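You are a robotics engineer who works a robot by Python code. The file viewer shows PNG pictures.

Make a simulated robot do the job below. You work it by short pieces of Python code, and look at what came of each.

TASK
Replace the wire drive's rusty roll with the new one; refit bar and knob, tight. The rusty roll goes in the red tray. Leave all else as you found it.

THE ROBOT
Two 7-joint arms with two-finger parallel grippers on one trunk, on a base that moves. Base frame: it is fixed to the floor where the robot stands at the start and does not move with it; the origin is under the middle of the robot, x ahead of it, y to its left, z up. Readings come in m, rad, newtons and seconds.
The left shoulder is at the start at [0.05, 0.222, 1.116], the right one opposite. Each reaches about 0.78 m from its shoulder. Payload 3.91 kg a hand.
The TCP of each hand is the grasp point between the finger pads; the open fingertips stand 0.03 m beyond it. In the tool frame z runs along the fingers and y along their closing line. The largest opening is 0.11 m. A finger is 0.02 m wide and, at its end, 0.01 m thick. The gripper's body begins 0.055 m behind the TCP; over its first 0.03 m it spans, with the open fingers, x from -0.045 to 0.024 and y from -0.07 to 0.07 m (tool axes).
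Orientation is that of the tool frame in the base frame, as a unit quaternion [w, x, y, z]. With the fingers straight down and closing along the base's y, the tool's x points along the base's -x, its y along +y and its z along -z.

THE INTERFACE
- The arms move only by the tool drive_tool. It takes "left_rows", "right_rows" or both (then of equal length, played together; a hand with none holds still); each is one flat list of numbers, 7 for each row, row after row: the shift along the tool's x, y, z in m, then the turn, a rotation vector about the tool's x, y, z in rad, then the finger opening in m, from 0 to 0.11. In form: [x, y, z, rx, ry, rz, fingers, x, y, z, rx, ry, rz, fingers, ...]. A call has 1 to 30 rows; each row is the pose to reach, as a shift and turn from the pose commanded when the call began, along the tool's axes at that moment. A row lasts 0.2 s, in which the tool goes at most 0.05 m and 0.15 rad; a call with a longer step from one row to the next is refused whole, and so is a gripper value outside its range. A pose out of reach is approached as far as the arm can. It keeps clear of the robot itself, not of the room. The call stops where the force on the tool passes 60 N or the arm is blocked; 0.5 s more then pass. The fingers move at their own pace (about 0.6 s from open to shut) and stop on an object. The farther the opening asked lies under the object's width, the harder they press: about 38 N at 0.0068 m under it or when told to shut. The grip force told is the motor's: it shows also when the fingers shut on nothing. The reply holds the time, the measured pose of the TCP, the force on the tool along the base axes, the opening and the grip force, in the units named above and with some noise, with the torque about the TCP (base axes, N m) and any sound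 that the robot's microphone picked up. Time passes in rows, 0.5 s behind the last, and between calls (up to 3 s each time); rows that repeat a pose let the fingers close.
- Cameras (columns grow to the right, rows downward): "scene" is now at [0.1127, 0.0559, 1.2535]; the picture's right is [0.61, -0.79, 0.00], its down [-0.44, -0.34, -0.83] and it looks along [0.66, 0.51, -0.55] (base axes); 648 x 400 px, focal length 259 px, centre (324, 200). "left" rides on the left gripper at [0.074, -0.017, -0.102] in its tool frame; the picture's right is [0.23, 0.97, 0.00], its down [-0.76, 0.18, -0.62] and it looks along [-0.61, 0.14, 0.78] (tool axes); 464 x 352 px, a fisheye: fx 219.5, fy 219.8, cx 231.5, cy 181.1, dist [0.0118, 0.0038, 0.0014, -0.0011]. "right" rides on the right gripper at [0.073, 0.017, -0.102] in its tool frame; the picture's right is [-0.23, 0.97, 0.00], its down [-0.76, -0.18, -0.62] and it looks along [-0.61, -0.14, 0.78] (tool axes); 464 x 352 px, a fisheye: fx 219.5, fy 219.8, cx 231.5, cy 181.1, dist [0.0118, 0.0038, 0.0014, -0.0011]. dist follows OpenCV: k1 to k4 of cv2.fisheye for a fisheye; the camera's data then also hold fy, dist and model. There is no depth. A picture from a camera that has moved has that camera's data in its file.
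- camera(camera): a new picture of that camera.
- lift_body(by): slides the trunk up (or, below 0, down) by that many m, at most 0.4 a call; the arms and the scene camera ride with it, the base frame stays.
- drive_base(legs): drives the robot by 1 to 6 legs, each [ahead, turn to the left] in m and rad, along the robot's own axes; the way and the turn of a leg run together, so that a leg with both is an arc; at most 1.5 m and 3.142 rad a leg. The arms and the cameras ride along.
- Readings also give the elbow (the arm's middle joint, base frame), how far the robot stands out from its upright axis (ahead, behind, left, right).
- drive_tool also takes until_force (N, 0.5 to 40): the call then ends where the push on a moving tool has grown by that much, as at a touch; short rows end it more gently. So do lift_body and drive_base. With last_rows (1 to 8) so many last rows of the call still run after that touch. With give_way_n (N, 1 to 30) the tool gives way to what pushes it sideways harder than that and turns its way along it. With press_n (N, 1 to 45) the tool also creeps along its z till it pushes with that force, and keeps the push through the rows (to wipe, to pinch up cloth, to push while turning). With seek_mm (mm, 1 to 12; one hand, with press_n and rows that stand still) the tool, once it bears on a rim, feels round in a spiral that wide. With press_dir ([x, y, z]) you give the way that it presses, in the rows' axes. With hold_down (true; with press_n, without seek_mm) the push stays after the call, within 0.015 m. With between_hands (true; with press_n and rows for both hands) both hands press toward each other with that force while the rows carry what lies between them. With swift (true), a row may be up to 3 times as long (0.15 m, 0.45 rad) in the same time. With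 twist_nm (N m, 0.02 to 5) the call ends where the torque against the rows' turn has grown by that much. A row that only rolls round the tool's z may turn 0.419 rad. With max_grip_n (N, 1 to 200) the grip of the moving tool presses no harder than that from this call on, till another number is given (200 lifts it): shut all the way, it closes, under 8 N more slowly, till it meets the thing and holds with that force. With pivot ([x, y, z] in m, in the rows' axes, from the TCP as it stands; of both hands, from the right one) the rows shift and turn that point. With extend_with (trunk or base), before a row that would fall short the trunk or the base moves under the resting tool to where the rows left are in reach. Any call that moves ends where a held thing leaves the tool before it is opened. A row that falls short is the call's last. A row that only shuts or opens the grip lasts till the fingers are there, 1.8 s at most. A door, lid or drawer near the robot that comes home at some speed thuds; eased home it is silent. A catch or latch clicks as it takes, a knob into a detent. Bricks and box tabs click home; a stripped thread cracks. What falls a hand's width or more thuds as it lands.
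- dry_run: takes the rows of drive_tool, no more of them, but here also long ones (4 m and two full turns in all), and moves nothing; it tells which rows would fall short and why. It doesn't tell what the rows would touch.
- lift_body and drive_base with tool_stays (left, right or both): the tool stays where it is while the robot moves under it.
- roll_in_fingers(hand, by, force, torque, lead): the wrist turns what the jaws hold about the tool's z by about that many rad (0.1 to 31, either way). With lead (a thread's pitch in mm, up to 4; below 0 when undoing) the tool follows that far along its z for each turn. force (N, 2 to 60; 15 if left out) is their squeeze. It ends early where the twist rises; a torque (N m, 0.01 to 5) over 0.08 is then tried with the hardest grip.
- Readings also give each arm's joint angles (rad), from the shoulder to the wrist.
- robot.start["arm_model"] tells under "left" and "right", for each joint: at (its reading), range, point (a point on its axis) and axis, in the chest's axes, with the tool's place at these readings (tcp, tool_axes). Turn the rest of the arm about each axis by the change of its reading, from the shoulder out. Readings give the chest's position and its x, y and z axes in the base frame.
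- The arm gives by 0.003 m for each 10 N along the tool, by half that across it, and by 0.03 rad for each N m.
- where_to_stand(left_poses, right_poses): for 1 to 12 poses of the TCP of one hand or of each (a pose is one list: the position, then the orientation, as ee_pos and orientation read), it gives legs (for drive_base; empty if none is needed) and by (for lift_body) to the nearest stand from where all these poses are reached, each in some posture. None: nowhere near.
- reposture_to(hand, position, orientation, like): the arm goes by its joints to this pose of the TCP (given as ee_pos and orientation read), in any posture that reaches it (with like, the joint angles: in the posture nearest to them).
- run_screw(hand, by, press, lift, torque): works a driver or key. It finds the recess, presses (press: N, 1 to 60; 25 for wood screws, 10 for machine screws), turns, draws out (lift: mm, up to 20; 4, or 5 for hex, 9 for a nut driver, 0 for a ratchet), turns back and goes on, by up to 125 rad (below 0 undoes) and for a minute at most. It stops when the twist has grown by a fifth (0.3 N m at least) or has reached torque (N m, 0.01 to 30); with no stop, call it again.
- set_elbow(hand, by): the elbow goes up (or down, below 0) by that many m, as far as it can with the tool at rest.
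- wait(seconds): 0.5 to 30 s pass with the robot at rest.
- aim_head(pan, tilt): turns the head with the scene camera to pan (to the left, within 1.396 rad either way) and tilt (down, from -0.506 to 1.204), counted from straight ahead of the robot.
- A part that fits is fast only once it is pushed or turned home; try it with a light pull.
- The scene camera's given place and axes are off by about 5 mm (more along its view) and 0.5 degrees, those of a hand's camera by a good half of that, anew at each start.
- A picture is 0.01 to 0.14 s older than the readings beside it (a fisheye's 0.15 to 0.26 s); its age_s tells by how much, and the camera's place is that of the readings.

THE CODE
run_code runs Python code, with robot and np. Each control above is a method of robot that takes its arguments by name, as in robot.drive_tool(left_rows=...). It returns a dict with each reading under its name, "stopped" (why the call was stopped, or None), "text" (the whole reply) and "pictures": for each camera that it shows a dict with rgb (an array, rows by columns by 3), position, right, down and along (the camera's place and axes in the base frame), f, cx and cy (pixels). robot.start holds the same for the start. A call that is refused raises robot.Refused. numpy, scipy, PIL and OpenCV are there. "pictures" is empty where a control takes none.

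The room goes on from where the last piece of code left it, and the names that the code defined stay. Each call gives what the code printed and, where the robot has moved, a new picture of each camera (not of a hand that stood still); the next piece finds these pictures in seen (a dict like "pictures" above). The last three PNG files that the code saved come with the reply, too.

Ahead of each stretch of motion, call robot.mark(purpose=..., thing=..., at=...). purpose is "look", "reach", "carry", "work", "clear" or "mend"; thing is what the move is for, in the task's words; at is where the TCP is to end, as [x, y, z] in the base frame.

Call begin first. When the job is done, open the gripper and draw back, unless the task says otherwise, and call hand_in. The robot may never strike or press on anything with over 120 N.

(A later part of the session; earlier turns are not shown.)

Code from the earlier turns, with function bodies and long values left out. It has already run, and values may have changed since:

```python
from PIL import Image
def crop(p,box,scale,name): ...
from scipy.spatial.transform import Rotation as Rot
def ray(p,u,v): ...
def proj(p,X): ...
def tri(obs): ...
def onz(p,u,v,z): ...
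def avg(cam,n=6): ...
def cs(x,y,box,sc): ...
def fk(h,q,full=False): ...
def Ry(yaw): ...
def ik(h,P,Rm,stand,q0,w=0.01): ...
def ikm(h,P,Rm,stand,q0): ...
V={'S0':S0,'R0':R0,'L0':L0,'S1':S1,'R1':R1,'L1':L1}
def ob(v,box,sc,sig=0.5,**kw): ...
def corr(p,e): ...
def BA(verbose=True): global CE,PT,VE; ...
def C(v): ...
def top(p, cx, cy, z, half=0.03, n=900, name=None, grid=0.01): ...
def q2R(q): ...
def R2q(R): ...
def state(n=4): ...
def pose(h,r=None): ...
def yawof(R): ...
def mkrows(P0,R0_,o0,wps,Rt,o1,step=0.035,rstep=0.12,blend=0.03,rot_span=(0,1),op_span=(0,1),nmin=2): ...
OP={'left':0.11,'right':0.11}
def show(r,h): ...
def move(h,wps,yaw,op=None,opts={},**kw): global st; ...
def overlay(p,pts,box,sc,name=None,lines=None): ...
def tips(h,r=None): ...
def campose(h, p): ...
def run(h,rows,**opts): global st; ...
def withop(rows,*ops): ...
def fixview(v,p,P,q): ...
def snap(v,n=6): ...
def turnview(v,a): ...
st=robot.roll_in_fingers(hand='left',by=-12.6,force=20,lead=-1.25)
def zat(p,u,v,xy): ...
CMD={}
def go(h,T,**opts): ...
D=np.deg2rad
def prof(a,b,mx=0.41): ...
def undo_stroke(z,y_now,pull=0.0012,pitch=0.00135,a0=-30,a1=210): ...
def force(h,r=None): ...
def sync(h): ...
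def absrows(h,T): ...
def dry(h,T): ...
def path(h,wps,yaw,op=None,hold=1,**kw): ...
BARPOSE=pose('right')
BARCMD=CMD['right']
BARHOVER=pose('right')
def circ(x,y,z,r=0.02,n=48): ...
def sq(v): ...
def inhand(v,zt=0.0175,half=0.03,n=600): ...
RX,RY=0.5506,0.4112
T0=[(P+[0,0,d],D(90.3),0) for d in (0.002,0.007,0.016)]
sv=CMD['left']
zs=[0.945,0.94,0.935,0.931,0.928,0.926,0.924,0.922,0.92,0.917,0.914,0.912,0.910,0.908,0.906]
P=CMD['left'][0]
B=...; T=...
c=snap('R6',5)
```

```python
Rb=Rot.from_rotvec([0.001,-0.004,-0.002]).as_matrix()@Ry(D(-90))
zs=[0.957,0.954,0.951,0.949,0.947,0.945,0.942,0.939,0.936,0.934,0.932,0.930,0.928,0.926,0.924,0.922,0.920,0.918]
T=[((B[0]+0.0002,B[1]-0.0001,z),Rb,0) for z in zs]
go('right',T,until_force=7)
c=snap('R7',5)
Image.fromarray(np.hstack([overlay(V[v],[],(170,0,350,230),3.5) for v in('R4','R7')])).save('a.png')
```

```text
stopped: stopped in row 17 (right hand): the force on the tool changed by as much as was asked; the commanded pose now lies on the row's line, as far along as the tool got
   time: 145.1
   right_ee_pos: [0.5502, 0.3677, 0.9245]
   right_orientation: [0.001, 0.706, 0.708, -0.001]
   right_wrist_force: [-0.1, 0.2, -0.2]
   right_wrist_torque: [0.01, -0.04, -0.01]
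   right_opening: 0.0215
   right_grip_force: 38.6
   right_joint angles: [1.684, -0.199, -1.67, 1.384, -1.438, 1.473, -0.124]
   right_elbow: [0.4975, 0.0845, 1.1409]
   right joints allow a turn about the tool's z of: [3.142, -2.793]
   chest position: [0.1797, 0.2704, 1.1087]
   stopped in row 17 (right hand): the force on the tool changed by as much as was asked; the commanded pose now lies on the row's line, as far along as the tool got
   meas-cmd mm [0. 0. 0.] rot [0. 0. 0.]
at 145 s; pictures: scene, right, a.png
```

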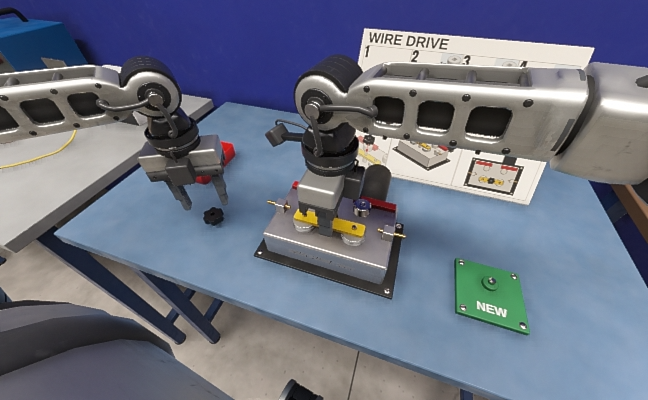

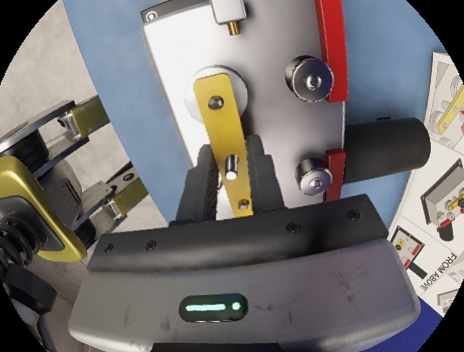

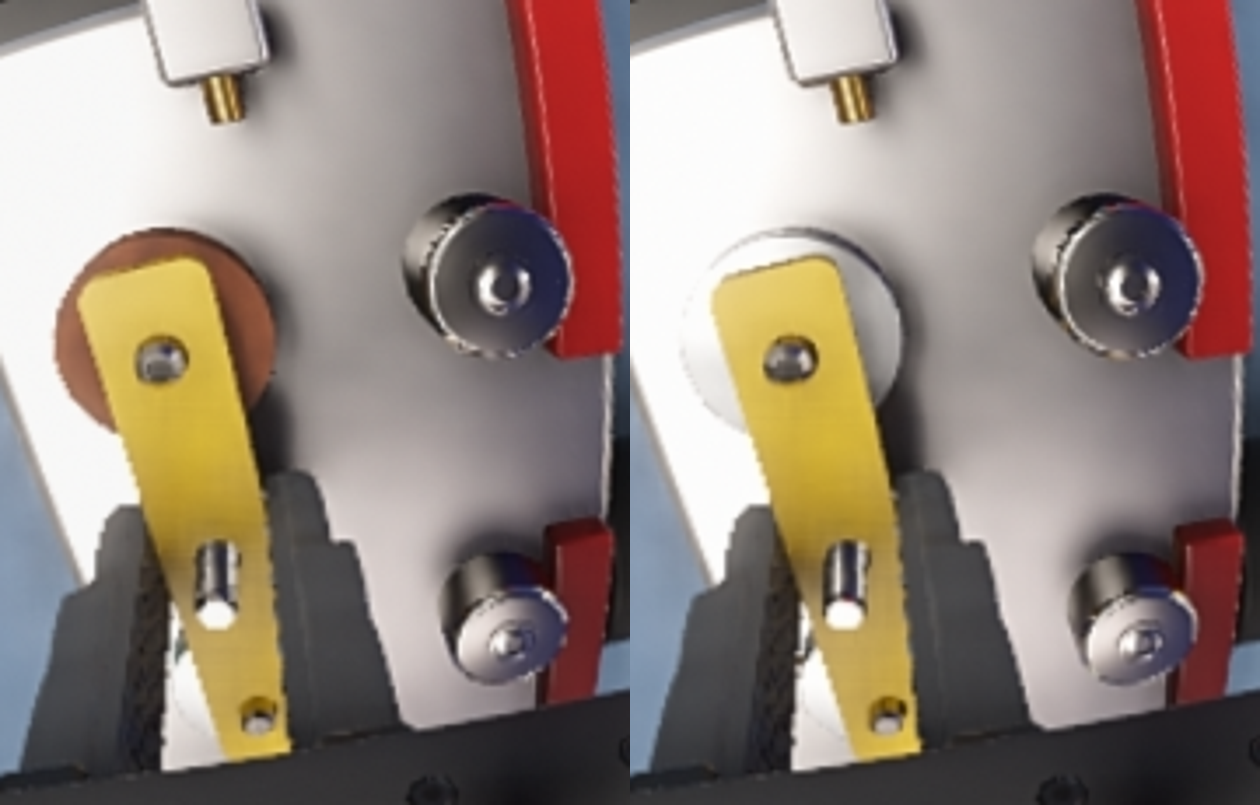

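```python
robot.mark(purpose="clear",thing="bar",at=[0.48,0.03,1.03])
P=CMD['right'][0];OP['right']=0.042
T=[(P,CMD['right'][1],0.042)]+path('right',[(P[0],P[1],1.01),(0.48,0.03,1.03)],D(-90),blend=0.04,hold=0,step=0.04)
if dry('right',T):
    go('right',T)
    c=snap('L17',4);sync('left');print(pose('left'))
    top(c,0.5438,0.6069,0.8391,name='c.png')
    robot.mark(purpose="reach",thing="knob",at=[0.5438,0.6069,0.854])
    T=path('left',[(0.5438,0.6069,0.8542)],D(210),0.048,step=0.014,hold=0)
    T+=[(T[-1][0],T[-1][1],0)]*3
    go('left',T)
    c=snap('L18',5)
    Image.fromarray(np.hstack([inhand('L7',0.014),inhand('L18',0.014)])).save('b.png')
```

```text
dry: every row is in reach
stopped: None
   time: 148.8
   right_ee_pos: [0.4801, 0.03, 1.0286]
   right_orientation: [-0.001, 0.71, 0.704, 0.002]
   right_wrist_force: [0.2, 0.1, 0.3]
   right_wrist_torque: [0.01, 0.05, 0.0]
   right_opening: 0.0417
   right_grip_force: 0.0
   right_joint angles: [1.822, 1.007, -1.426, 2.215, -1.244, 1.766, -0.436]
   right_elbow: [0.3429, -0.2158, 1.1522]
   right joints allow a turn about the tool's z of: [3.491, -2.618]
   chest position: [0.1798, 0.2704, 1.1082]
   meas-cmd mm [ 0.1 -0.  -1.4] rot [ 0.0042 -0.0014 -0.0085]
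(array([0.5434, 0.6063, 0.9027]), array([[ 0.8678,  0.4969,  0.0019],
       [ 0.4969, -0.8678,  0.0005],
       [ 0.0019,  0.0005, -1.    ]]))
stopped: None
   time: 151.0
   left_ee_pos: [0.5433, 0.6081, 0.854]
   left_orientation: [0.0, 0.966, 0.257, 0.0]
   left_wrist_force: [0.3, 0.7, 0.0]
   left_mean force: [0.3, 0.12, 0.08]
   left_wrist_torque: [0.01, -0.02, 0.02]
   left_opening: 0.0366
   left_grip_force: 38.2
   left_joint angles: [1.21, 1.557, -1.447, 2.131, -1.702, 1.374, 1.232]
   left_elbow: [0.3204, 0.7766, 1.1028]
   left joints allow a turn about the tool's z of: [4.189, -1.745]
   chest position: [0.1797, 0.2704, 1.1082]
   meas-cmd mm [-0.5  1.2 -0.2] rot [ 0.      0.     -0.0036]
at 151 s; pictures: scene, right, left, c.png, b.png
```

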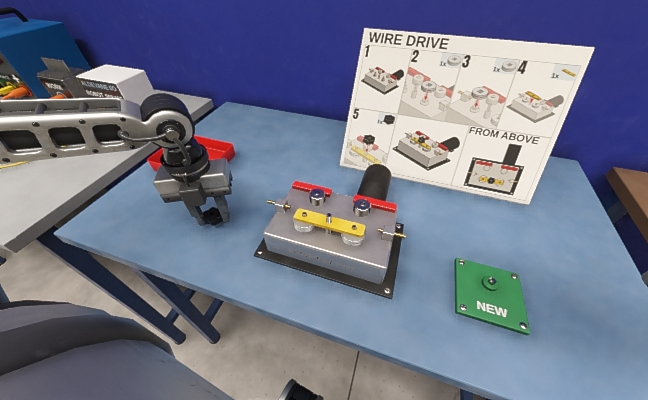

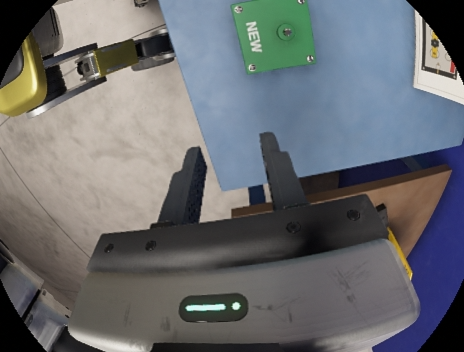

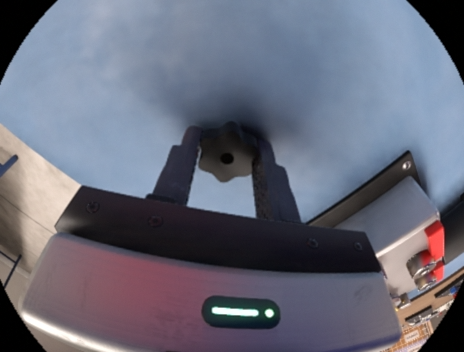

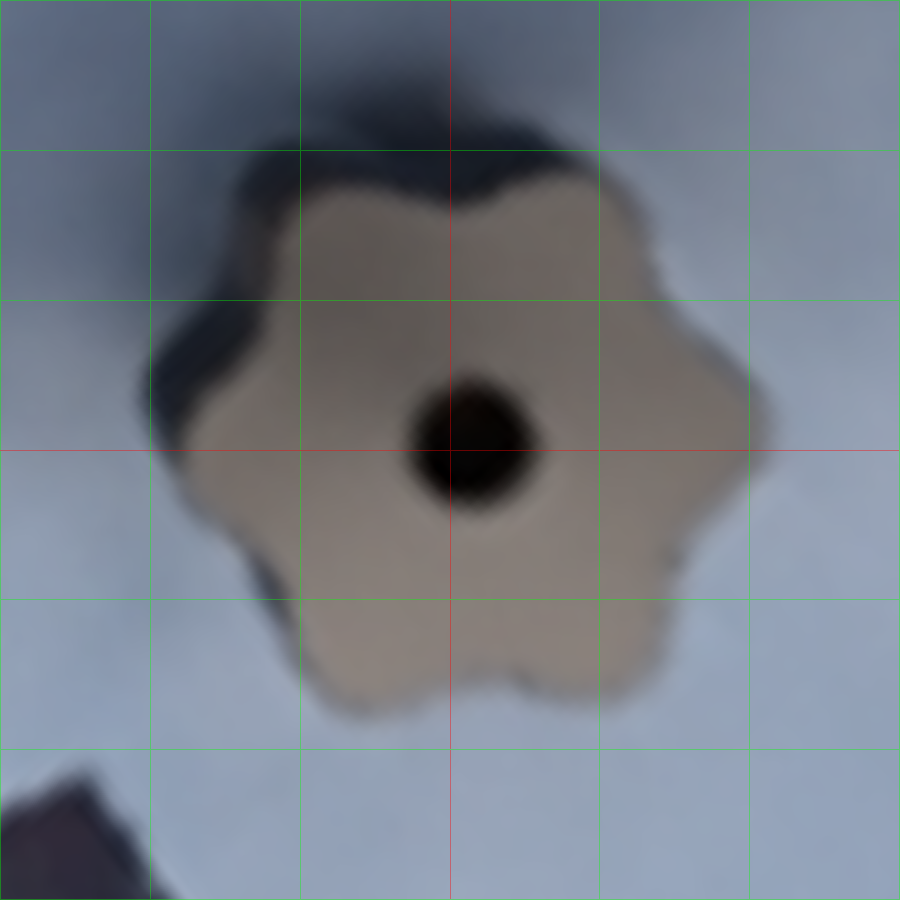

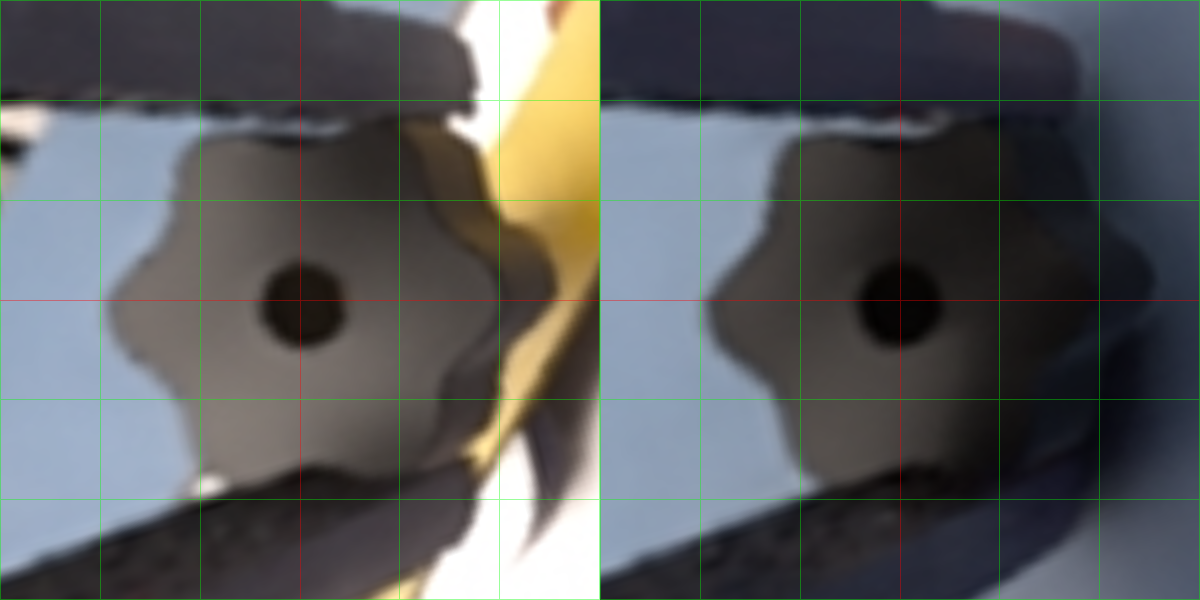

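```python
KX,KY=0.5503,0.3682
robot.mark(purpose="carry",thing="knob",at=[KX,KY,0.944])
sync('left');P=CMD['left'][0]
T=path('left',[(P[0],P[1],0.99),(KX,KY,0.99),(KX,KY,0.966)],D(210),blend=0.06,hold=3)
if dry('left',T):go('left',T)
c=snap('L19',5)
overlay(c,[PT[n] for n in('hL','prL','prR')],(100,0,370,230),4,'a.png');crop(avg('scene'),(280,170,380,260),10,'b.png')
```

```text
dry: every row is in reach
stopped: None
   time: 154.5
   left_ee_pos: [0.5528, 0.3687, 0.9638]
   left_orientation: [-0.001, 0.965, 0.261, 0.0]
   left_wrist_force: [-0.1, -1.5, -0.6]
   left_mean force: [0.02, -0.06, -0.64]
   left_wrist_torque: [0.03, -0.01, -0.01]
   left_opening: 0.0366
   left_grip_force: 37.7
   left_joint angles: [1.55, 0.775, -1.382, 2.124, -1.491, 1.728, 2.007]
   left_elbow: [0.5073, 0.6471, 1.1061]
   left joints allow a turn about the tool's z of: [4.887, -0.873]
   chest position: [0.1798, 0.2712, 1.1093]
   meas-cmd mm [ 2.5  0.5 -2.2] rot [0.0019 0.0005 0.0047]
at 155 s; pictures: scene, left, a.png, b.png
```

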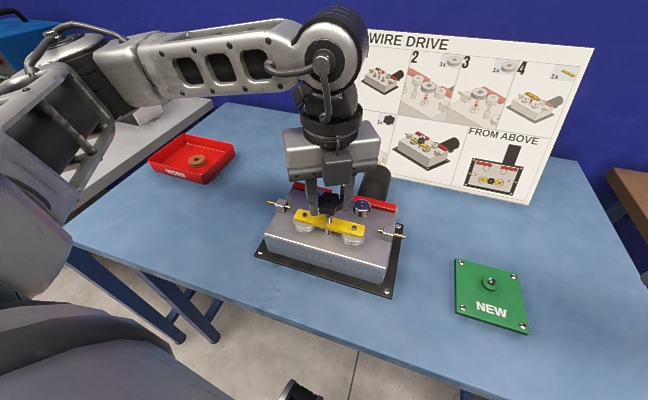

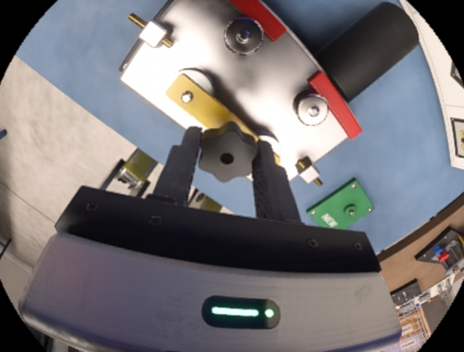

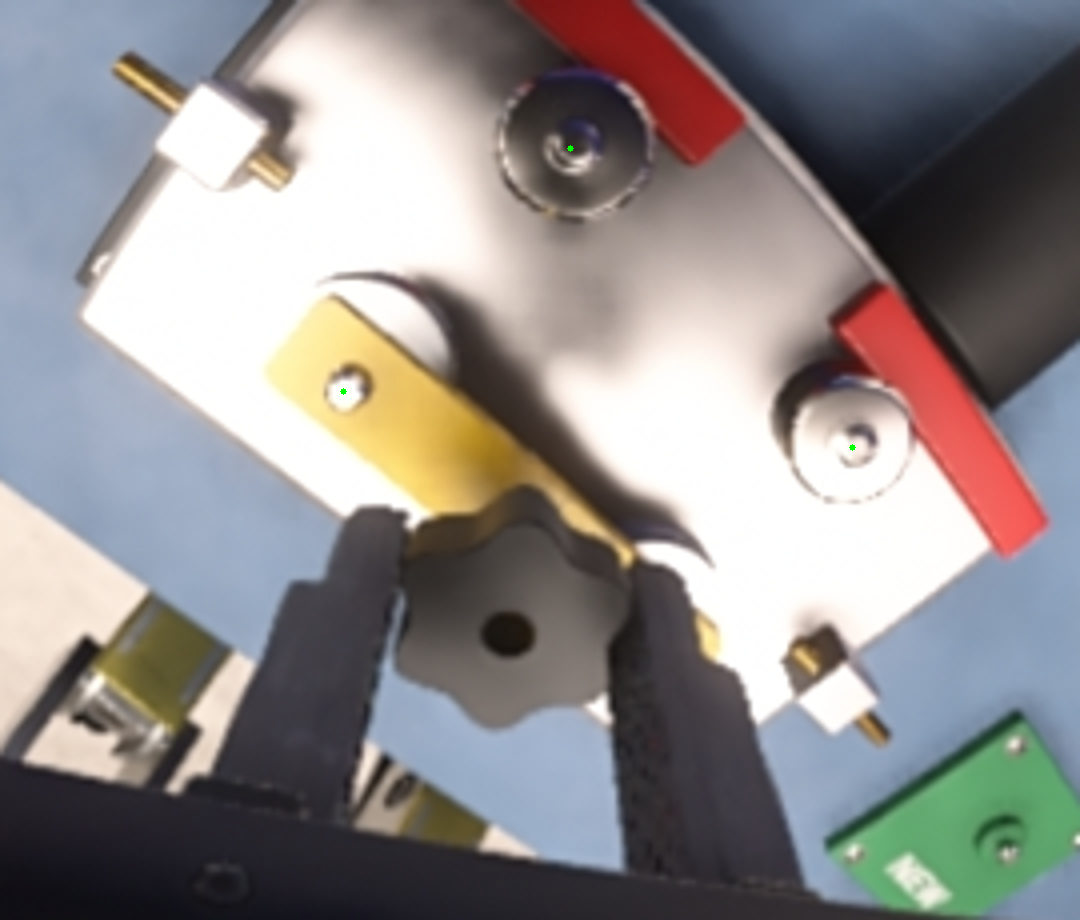

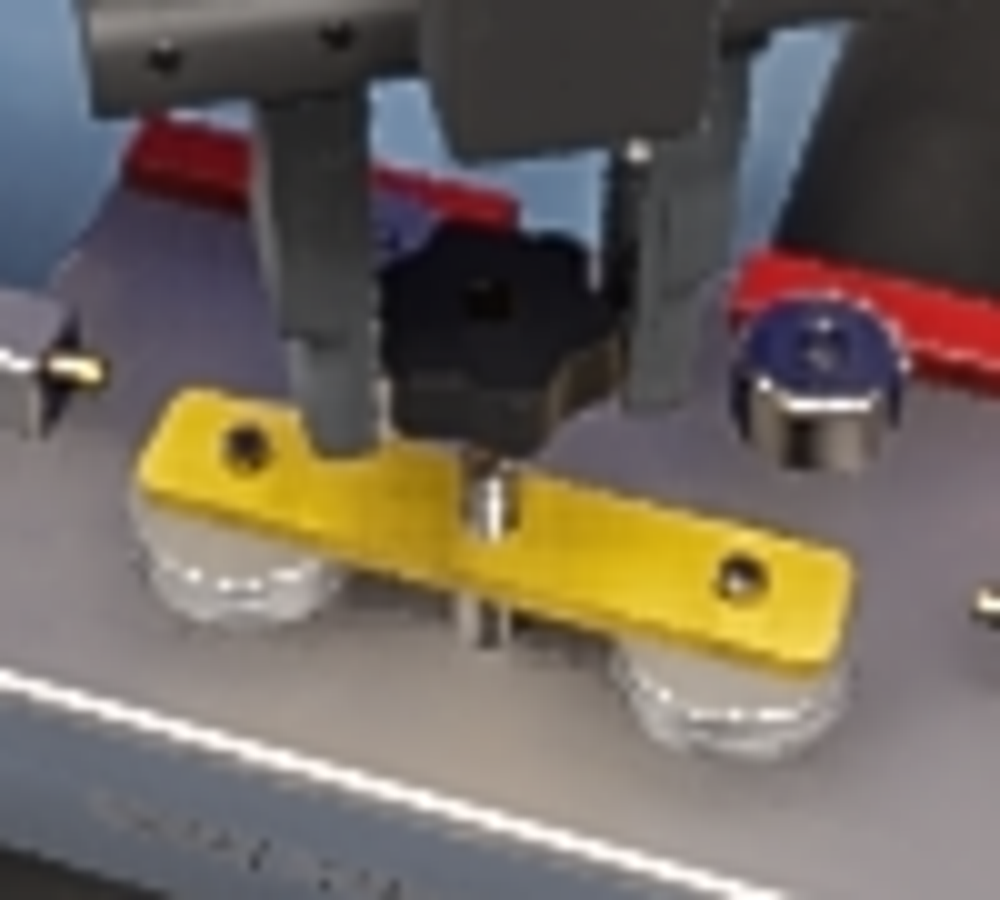

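```python
sync('left')
go('left',[((KX+0.0005,KY,0.9625),D(210),0),((KX,KY,0.961),D(210),0)])
e=pose('left')[0][:2]-[KX,KY];print(e)
if np.linalg.norm(e)<0.0016:
    x,y=np.array([KX,KY])-0.7*e
    T=[((x,y,z),D(210),0) for z in(0.9595,0.958,0.9565,0.955,0.953,0.951,0.949,0.947,0.945,0.943,0.941,0.939,0.937)]
    go('left',T,until_force=5)
c=snap('L20',4)
overlay(c,[PT[n] for n in('hL','prL','prR')],(100,0,370,230),4,'a.png');crop(avg('scene'),(280,170,380,260),10,'b.png')
```

```text
stopped: None
   time: 155.2
   left_ee_pos: [0.5493, 0.3679, 0.9621]
   left_orientation: [0.002, 0.966, 0.259, 0.0]
   left_wrist_force: [0.2, 0.0, -0.9]
   left_wrist_torque: [0.01, 0.01, -0.01]
   left_opening: 0.0366
   left_grip_force: 37.9
   left_joint angles: [1.546, 0.778, -1.382, 2.136, -1.494, 1.721, 2.011]
   left_elbow: [0.5033, 0.6506, 1.106]
   left joints allow a turn about the tool's z of: [4.887, -0.873]
   chest position: [0.1799, 0.2712, 1.1093]
   meas-cmd mm [-1.  -0.3  1.1] rot [-0.0039 -0.001   0.0003]
[-0.001  -0.0003]
stopped: stopped in row 13 (left hand): the force on the tool changed by as much as was asked; the commanded pose now lies on the row's line, as far along as the tool got
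   time: 158.4
   left_ee_pos: [0.5489, 0.3678, 0.9442]
   left_orientation: [0.001, 0.966, 0.259, 0.0]
   left_wrist_force: [-0.7, -0.2, 0.6]
   left_wrist_torque: [0.01, 0.02, -0.02]
   left_opening: 0.0366
   left_grip_force: 37.8
   left_joint angles: [1.506, 0.782, -1.408, 2.143, -1.546, 1.691, 2.007]
   left_elbow: [0.5042, 0.6523, 1.0993]
   left joints allow a turn about the tool's z of: [4.887, -0.873]
   chest position: [0.1798, 0.2712, 1.1093]
   stopped in row 13 (left hand): the force on the tool changed by as much as was asked; the commanded pose now lies on the row's line, as far along as the tool got
   meas-cmd mm [0. 0. 0.] rot [0. 0. 0.]
at 158 s; pictures: scene, left, a.png, b.png
```

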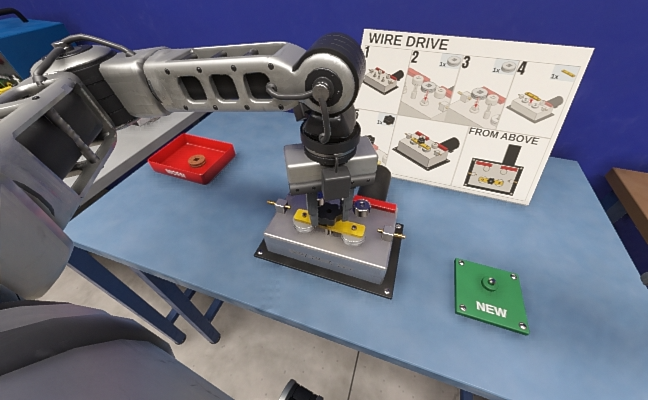

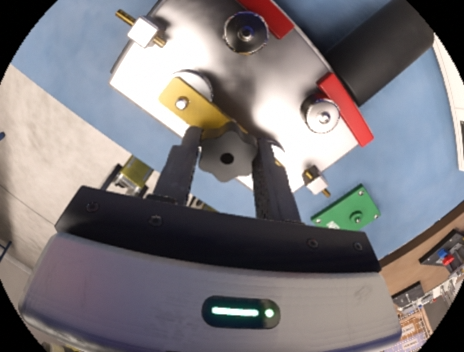

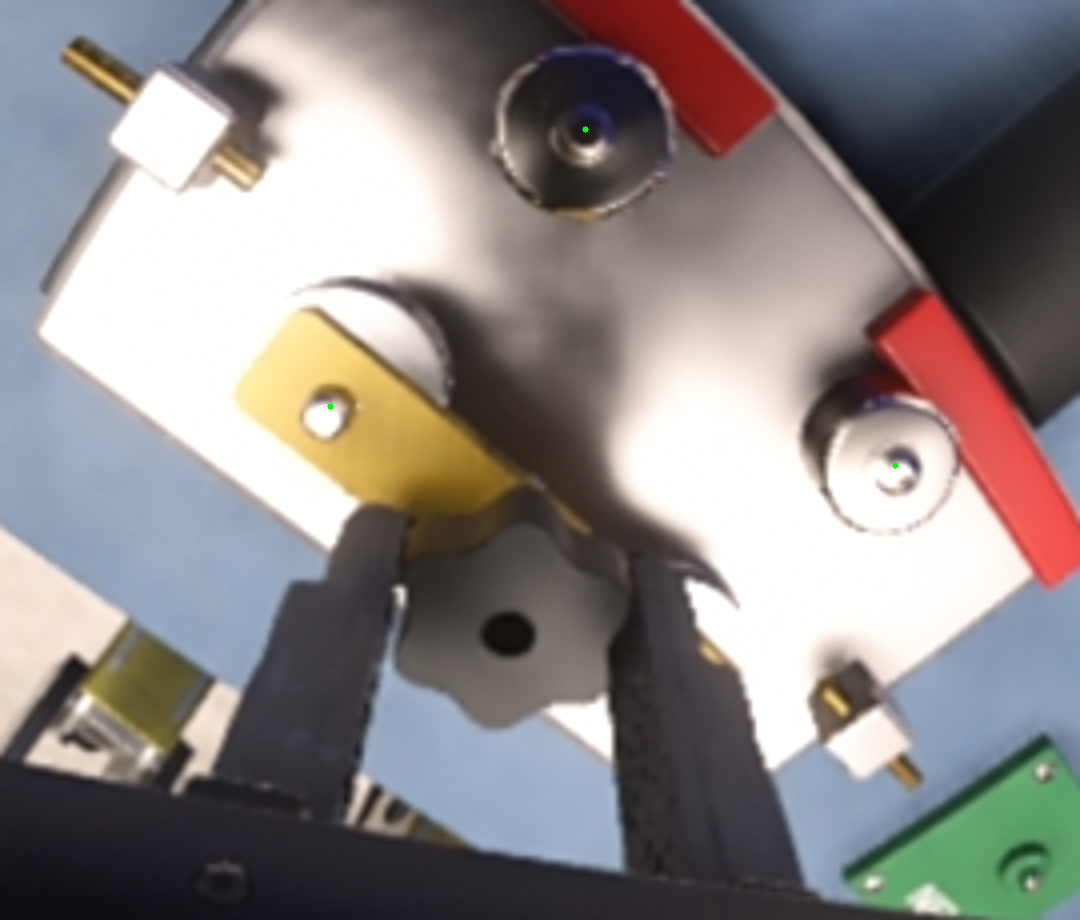

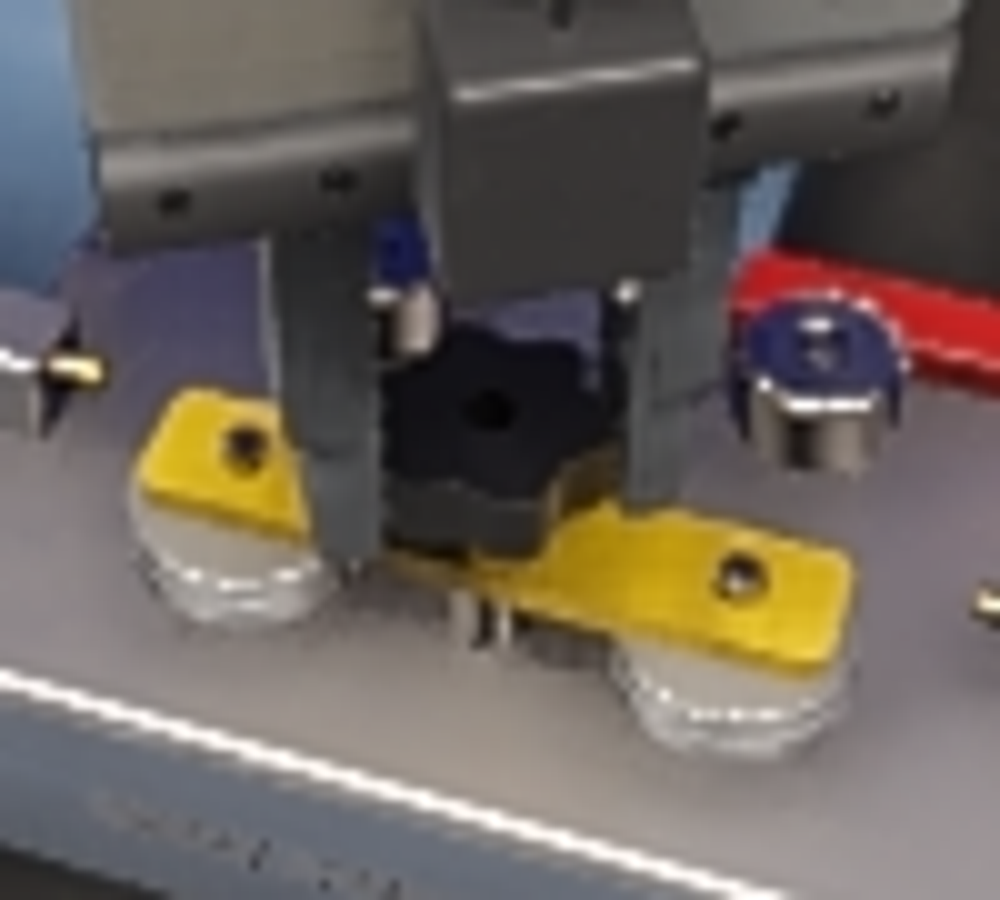

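```python
robot.mark(purpose="work",thing="knob (screw on, tight)",at=[0.5501,0.3681,0.939])
KX,KY=0.5499,0.3681
zk=0.9442
T=[((KX,KY,zk-0.0012),D(207),0)]+[((KX,KY,zk-0.0012-0.00083*(D(210)-a)/D(240)),a,0) for a in prof(D(207),D(-30),0.35)]
T+=[T[-1]]*2
if dry('left',T):go('left',T,twist_nm=0.4)
zk-=0.00083;tot=240
c=snap('L21',3);overlay(c,[],(140,80,320,220),5,'a.png');
```

```text
dry: every row is in reach
stopped: None
   time: 161.6
   left_ee_pos: [0.5509, 0.3685, 0.9434]
   left_orientation: [0.003, 0.262, 0.965, -0.001]
   left_wrist_force: [0.6, -4.1, 3.9]
   left_mean force: [0.34, -1.6, 3.35]
   left_wrist_torque: [0.04, 0.05, 0.04]
   left_opening: 0.0366
   left_grip_force: 37.6
   left_joint angles: [1.464, 0.78, -1.386, 2.143, -1.578, 1.7, -2.19]
   left_elbow: [0.5011, 0.6532, 1.0942]
   left joints allow a turn about the tool's z of: [0.698, -5.061]
   chest position: [0.1802, 0.2698, 1.1134]
   meas-cmd mm [1.   0.4  1.23] rot [-0.0035 -0.0053 -0.0066]
at 162 s; pictures: scene, left, a.png
```

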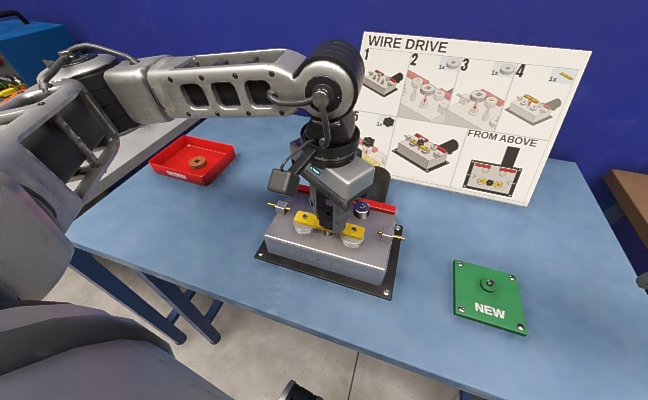

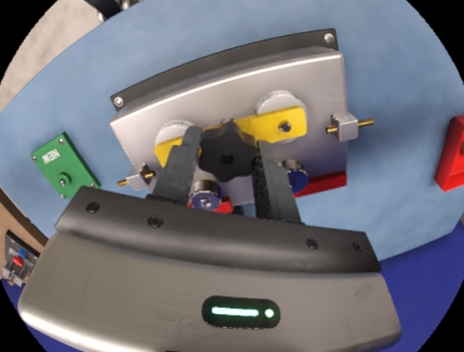

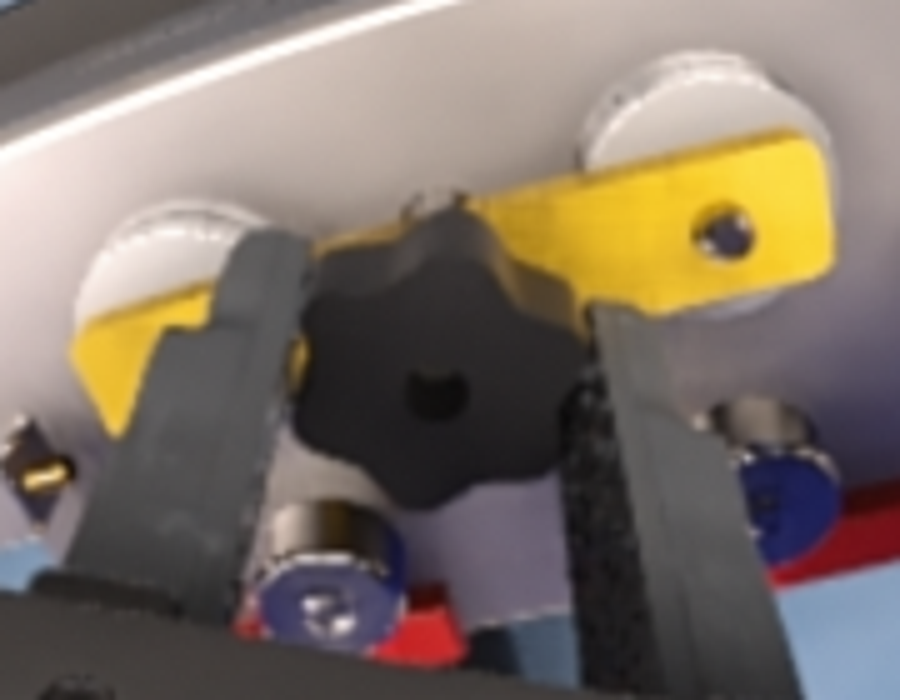

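```python
KX,KY=0.5500,0.3679
def do_stroke(mx=0.41,tw=0.4,push=0.0006):
    global zk,tot
    T=[((KX,KY,zk),D(-30),0.048)]+[((KX,KY,zk),a,0.048) for a in prof(D(-30),D(210))]
    r=go('left',T)
    if r['stopped']:return r
    T=[((KX,KY,zk),D(210),0)]+[((KX,KY,zk-(0.00083+push)*(D(210)-a)/D(240)),a,0) for a in prof(D(210),D(-30),mx)]
    r=go('left',T,twist_nm=tw)
    if not r['stopped']:zk-=0.00083;tot+=240
    return r
def show(r,h):
    print('stopped:',r['stopped'],'|',r['time'],r[h+'_ee_pos'],round(np.degrees(yawof(q2R(r[h+'_orientation']))),1),r[h+'_wrist_force'],r[h+'_wrist_torque'],r[h+'_opening'])
    for l in r['text'].split('\n'):
        if not l.startswith(('left','right','trunk','robot x','stands','chest','head','time','stopped')):print('  ',l)
for i in range(4):
    r=do_stroke()
    if r['stopped']:break
print(tot,zk)
c=snap('L22',3);overlay(c,[],(140,80,320,220),5,'a.png');
```

```text
stopped: None | 164.7 [0.5521, 0.3675, 0.9432] -150.0 [0.9, 0.3, -0.6] [0.03, 0.01, 0.01] 0.0475
   meas-cmd mm [ 2.1  -0.4  -0.17] rot [ 0.0005 -0.0019  0.0003]
stopped: None | 168.0 [0.5497, 0.3686, 0.9421] -30.4 [-6.3, 1.1, 0.3] [-0.07, -0.05, 0.0] 0.0367
   meas-cmd mm [-0.3   0.7   0.16] rot [ 0.0016  0.0058 -0.0066]
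stopped: None | 171.8 [0.5516, 0.3686, 0.9412] -150.0 [0.7, 0.1, -0.5] [0.02, 0.03, 0.0] 0.0475
   meas-cmd mm [ 1.6   0.7  -1.34] rot [-0.0005  0.0019  0.0003]
stopped: None | 175.1 [0.5492, 0.369, 0.9423] -30.4 [-6.0, 1.3, 0.0] [-0.06, -0.05, 0.05] 0.0366
   meas-cmd mm [-0.8   1.1   1.19] rot [-0.0005 -0.0019 -0.0066]
stopped: None | 178.8 [0.5506, 0.3669, 0.9415] -150.2 [0.3, -0.4, 0.5] [0.04, 0.0, 0.02] 0.0475
   meas-cmd mm [ 0.6  -1.   -0.21] rot [ 0.      0.     -0.0036]
stopped: None | 182.1 [0.5494, 0.3687, 0.9398] -30.5 [-6.0, 1.4, 2.9] [-0.02, -0.06, 0.02] 0.0368
   meas-cmd mm [-0.6   0.8  -0.48] rot [-0.0039  0.001  -0.0086]
stopped: None | 185.6 [0.5509, 0.368, 0.9398] -150.0 [-0.3, 0.2, -0.9] [-0.03, 0.02, 0.0] 0.0477
   meas-cmd mm [ 0.9   0.1  -1.08] rot [0.     0.     0.0003]
stopped: None | 188.8 [0.5494, 0.3691, 0.9383] -30.3 [-4.0, 2.5, 0.8] [-0.11, -0.04, 0.05] 0.0368
   meas-cmd mm [-0.6   1.2  -1.15] rot [-0.0014  0.0025 -0.0047]
1200 0.94005
at 189 s; pictures: scene, left, a.png
```

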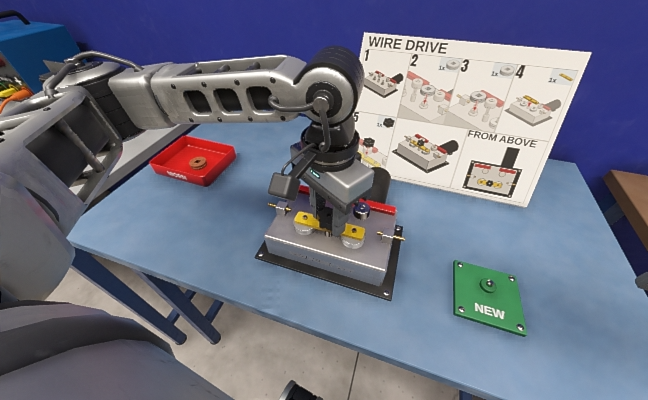

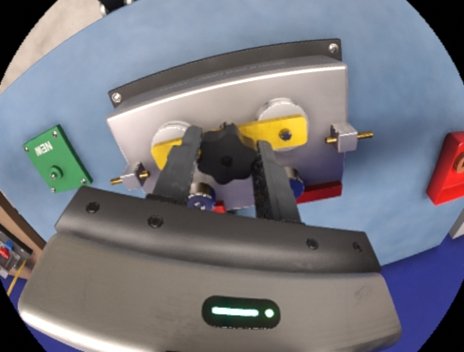

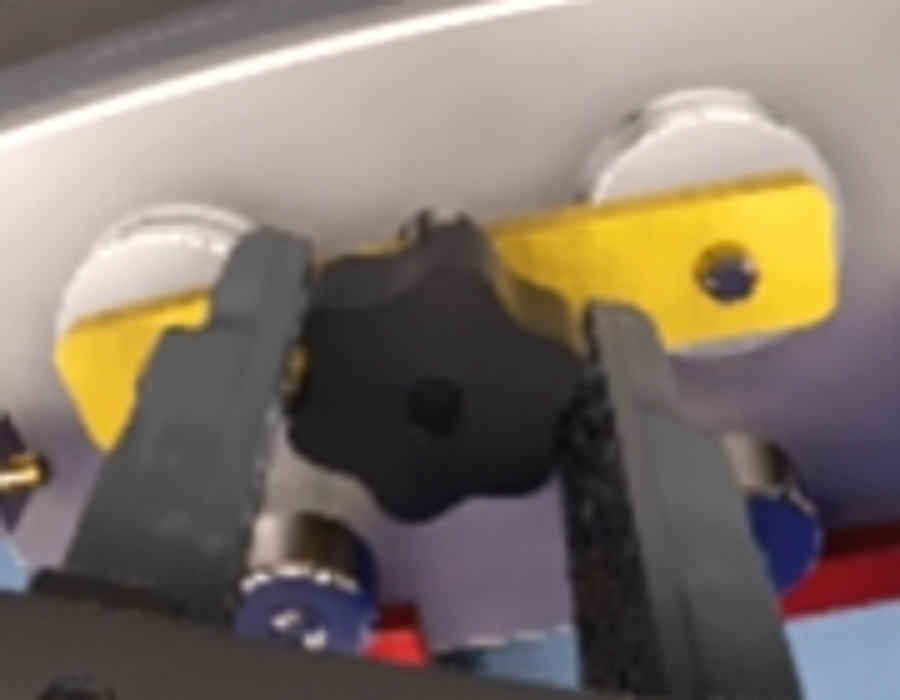

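```python
KX,KY=0.5495,0.3681;zk=0.9405
T=[((KX,KY,zk),D(-30),0.048)]+[((KX,KY,zk),a,0.048) for a in prof(D(-30),D(210))]
go('left',T)
angs=[D(200),D(180),D(160),D(140),D(120),D(102)]+list(np.linspace(D(90),D(-60),16))
T=[((KX,KY,zk),D(210),0)]+[((KX,KY,zk-0.0012*(D(210)-a)/D(240)),a,0) for a in angs]
if dry('left',T):go('left',T,twist_nm=0.4)
c=snap('L23',3);overlay(c,[],(140,80,320,220),5,'a.png');
```

```text
stopped: None | 191.8 [0.5508, 0.3689, 0.9402] -149.9 [-0.1, -0.5, 1.3] [-0.02, 0.02, 0.03] 0.0475
   meas-cmd mm [ 1.3  0.8 -0.3] rot [-0.0039 -0.001   0.0022]
dry: every row is in reach
stopped: None | 197.4 [0.5511, 0.3672, 0.9378] -59.5 [-0.2, -3.0, 0.2] [-0.01, 0.02, 0.36] 0.0362
   meas-cmd mm [ 1.6  -0.9  -1.35] rot [0.001  0.0017 0.0089]
at 197 s; pictures: scene, left, a.png
```

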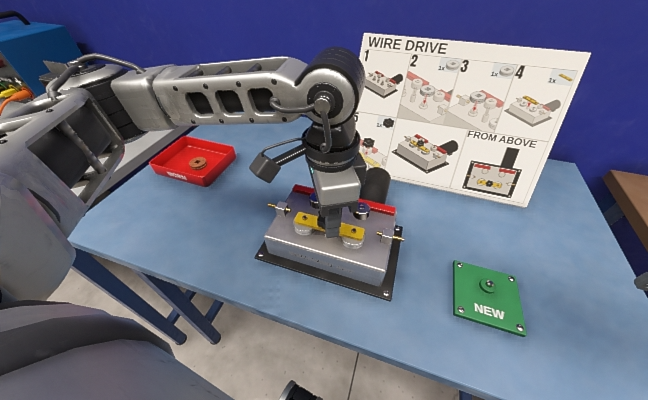

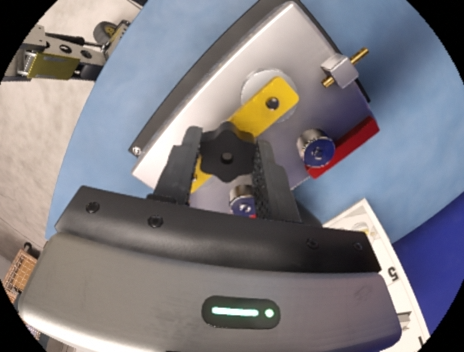

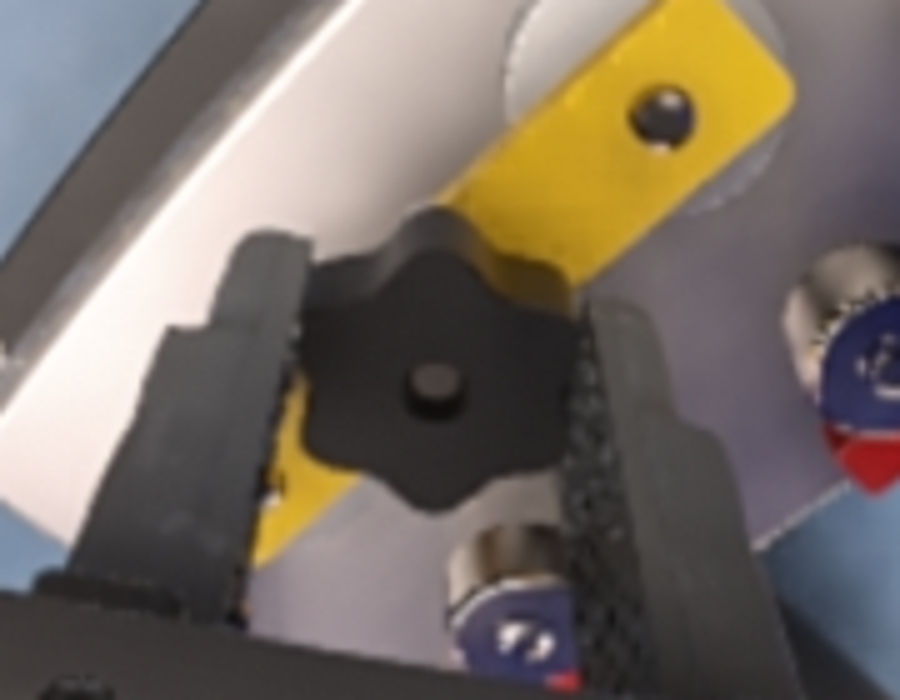

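```python
print([l for l in st['text'].split('\n') if 'allow' in l or 'left_joint' in l])
P=CMD['left'][0]
T=[(P,D(a),0) for a in(-63,-66,-69,-71,-71,-71)]
if dry('left',T):go('left',T,twist_nm=0.7)
c=snap('L24',4)
def gam(im): return (255*(im/255.)**0.55).astype(np.uint8)
Image.fromarray(gam(np.hstack([top(C(v),0.5505,0.3682,0.9245,n=600) for v in('L23','L24')]))).save('a.png')
Image.fromarray(gam(np.hstack([inhand(v,0.014,n=420) for v in('L22','L23','L24')]))).save('b.png')
```

```text
['left_joint angles: [1.415, 0.773, -1.353, 2.142, -1.606, 1.723, -2.702]', "left joints allow a turn about the tool's z of: [0.175, -5.76]"]
dry: every row is in reach
stopped: None | 198.7 [0.551, 0.3673, 0.9377] -70.0 [-0.7, -1.4, 0.0] [-0.02, 0.03, 0.59] 0.0357
   meas-cmd mm [ 1.5  -0.8  -1.45] rot [-0.0016  0.0012  0.0166]
at 199 s; pictures: scene, left, a.png, b.png
```

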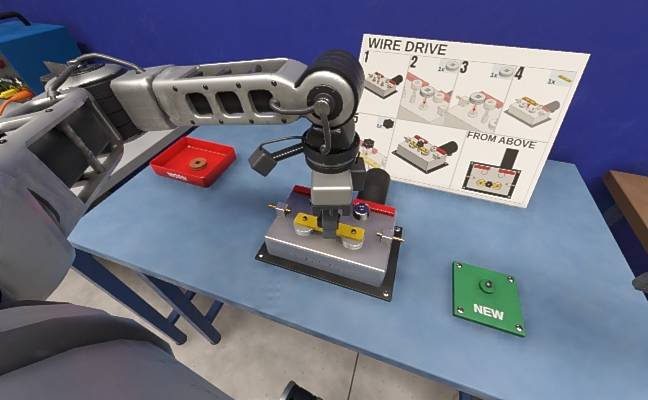

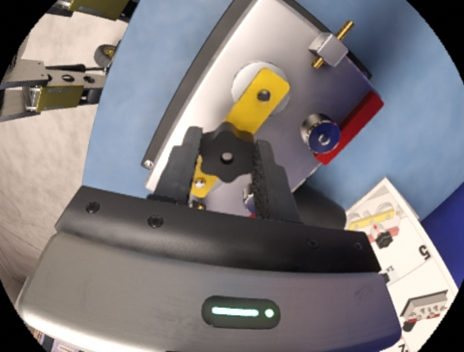

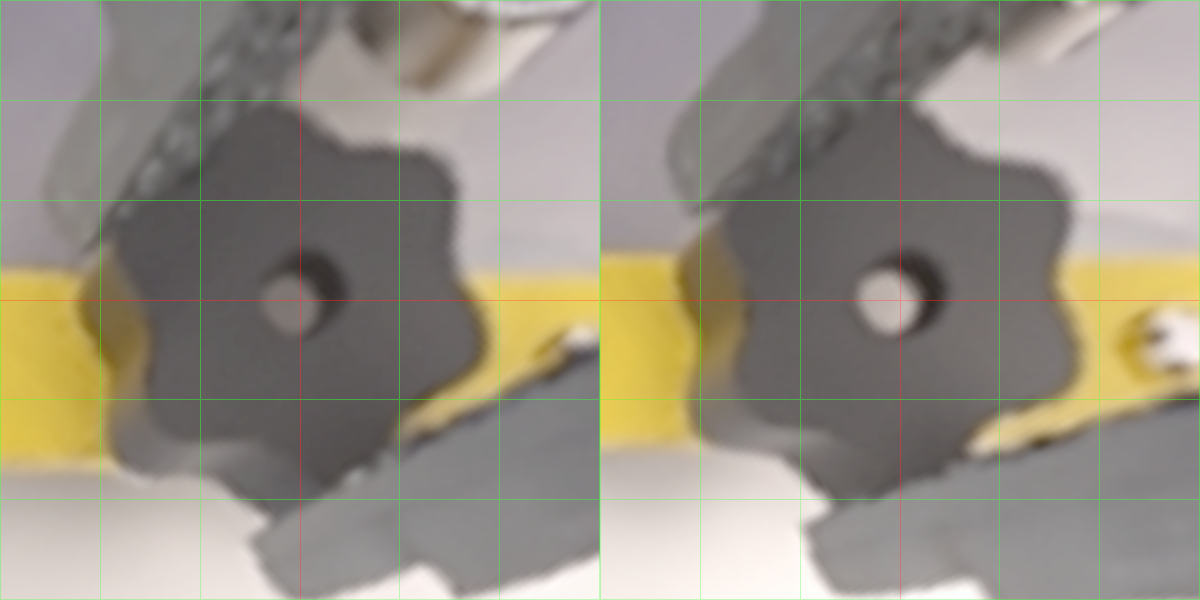

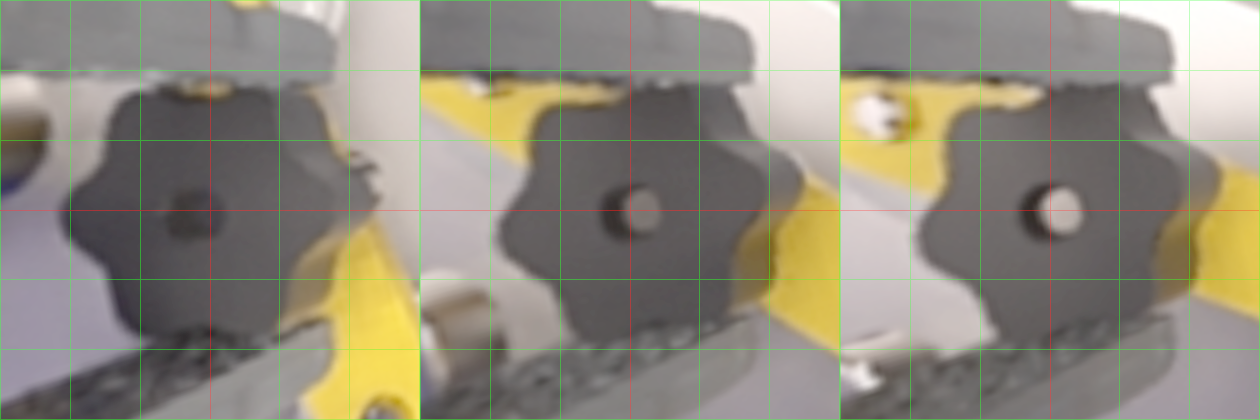

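```python
P=CMD['left'][0]+[0,0,0.0003]
T=[(P,D(-70),0.048)]+[(P,a,0.048) for a in prof(D(-70),D(5),0.35)]
go('left',T)
T=[(P,D(5),0)]+[(P,D(a),0) for a in np.arange(2,-35,-3)]
if dry('left',T):go('left',T,twist_nm=0.8)
c=snap('L25',4)
Image.fromarray(gam(np.hstack([top(C(v),0.5505,0.3682,0.9245,n=600) for v in('L24','L25')]))).save('a.png')
```

```text
stopped: None | 200.3 [0.5513, 0.3687, 0.9382] 4.9 [-0.2, 0.0, -0.9] [-0.01, 0.01, 0.03] 0.0476
   meas-cmd mm [ 1.8   0.6  -1.25] rot [ 0.0001 -0.002  -0.0012]
dry: every row is in reach
stopped: stopped in row 10 (left hand): the torque grew by the amount asked; the commanded pose is now the measured one | 204.4 [0.5514, 0.3683, 0.9383] -18.5 [0.4, 1.1, 0.1] [-0.45, 0.21, -0.17] 0.0359
   meas-cmd mm [0.    0.165 0.   ] rot [-0.0135  0.0063 -0.0051]
at 204 s; pictures: scene, left, a.png
```

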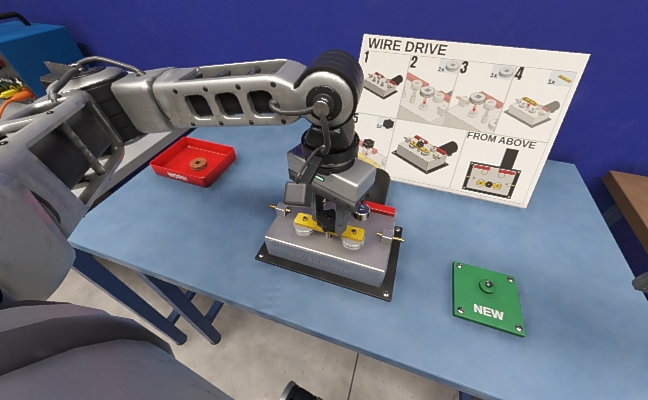

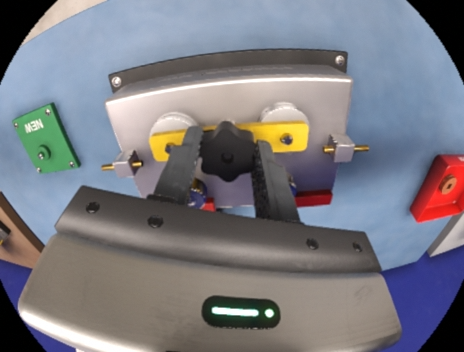

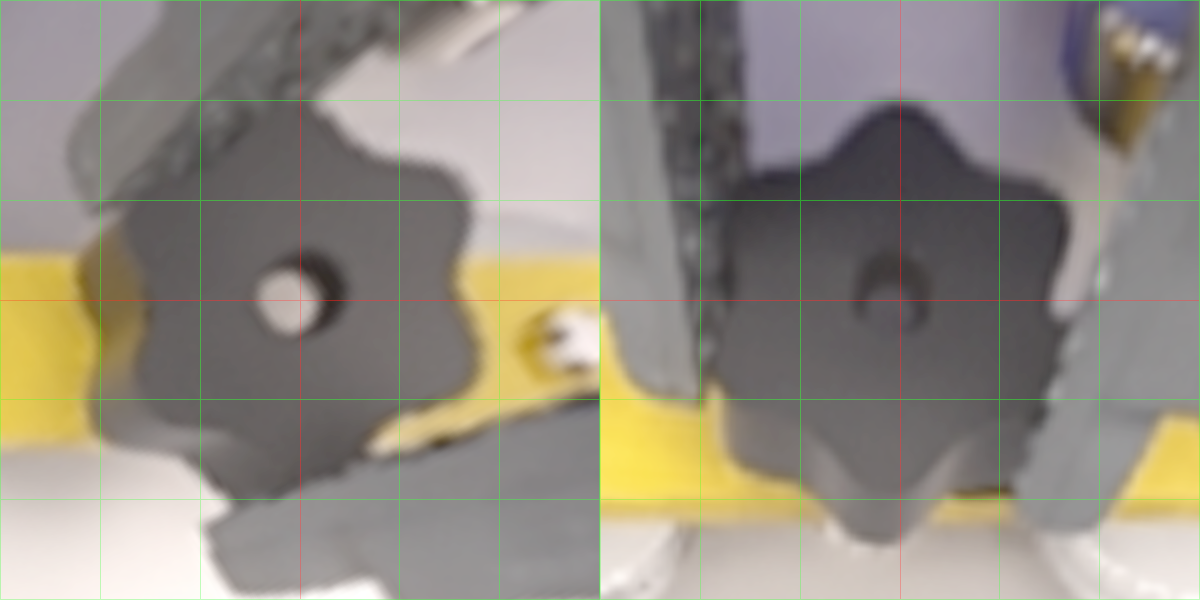

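```python
robot.mark(purpose="clear",thing="knob",at=[0.49,0.50,1.05])
CMD['left']=pose('left');P,R=CMD['left'];OP['left']=0.06
T=[(P,R,0.06)]+path('left',[(P[0],P[1],1.02),(0.49,0.50,1.05)],R,blend=0.04,hold=0,step=0.03)
if dry('left',T):go('left',T)
c=snap('L26',5);cS=snap('S26',6)
pts=[PT[n] for n in('knob','hL','hR')]
Image.fromarray(np.vstack([overlay(C('S1'),pts,(260,185,410,260),7),overlay(cS,pts,(260,185,410,260),7)])).save('a.png')
overlay(c,pts,(50,40,290,190),5,'b.png');crop(cS,(130,100,560,350),3,'c.png')
```

```text
dry: every row is in reach
stopped: None | 207.2 [0.4895, 0.4992, 1.0516] -18.1 [0.0, 0.1, 0.3] [-0.01, -0.01, 0.02] 0.0599
   meas-cmd mm [-0.5 -0.8  1.6] rot [-0.0017  0.0023  0.0082]
at 207 s; pictures: scene, left, a.png, b.png, c.png
```

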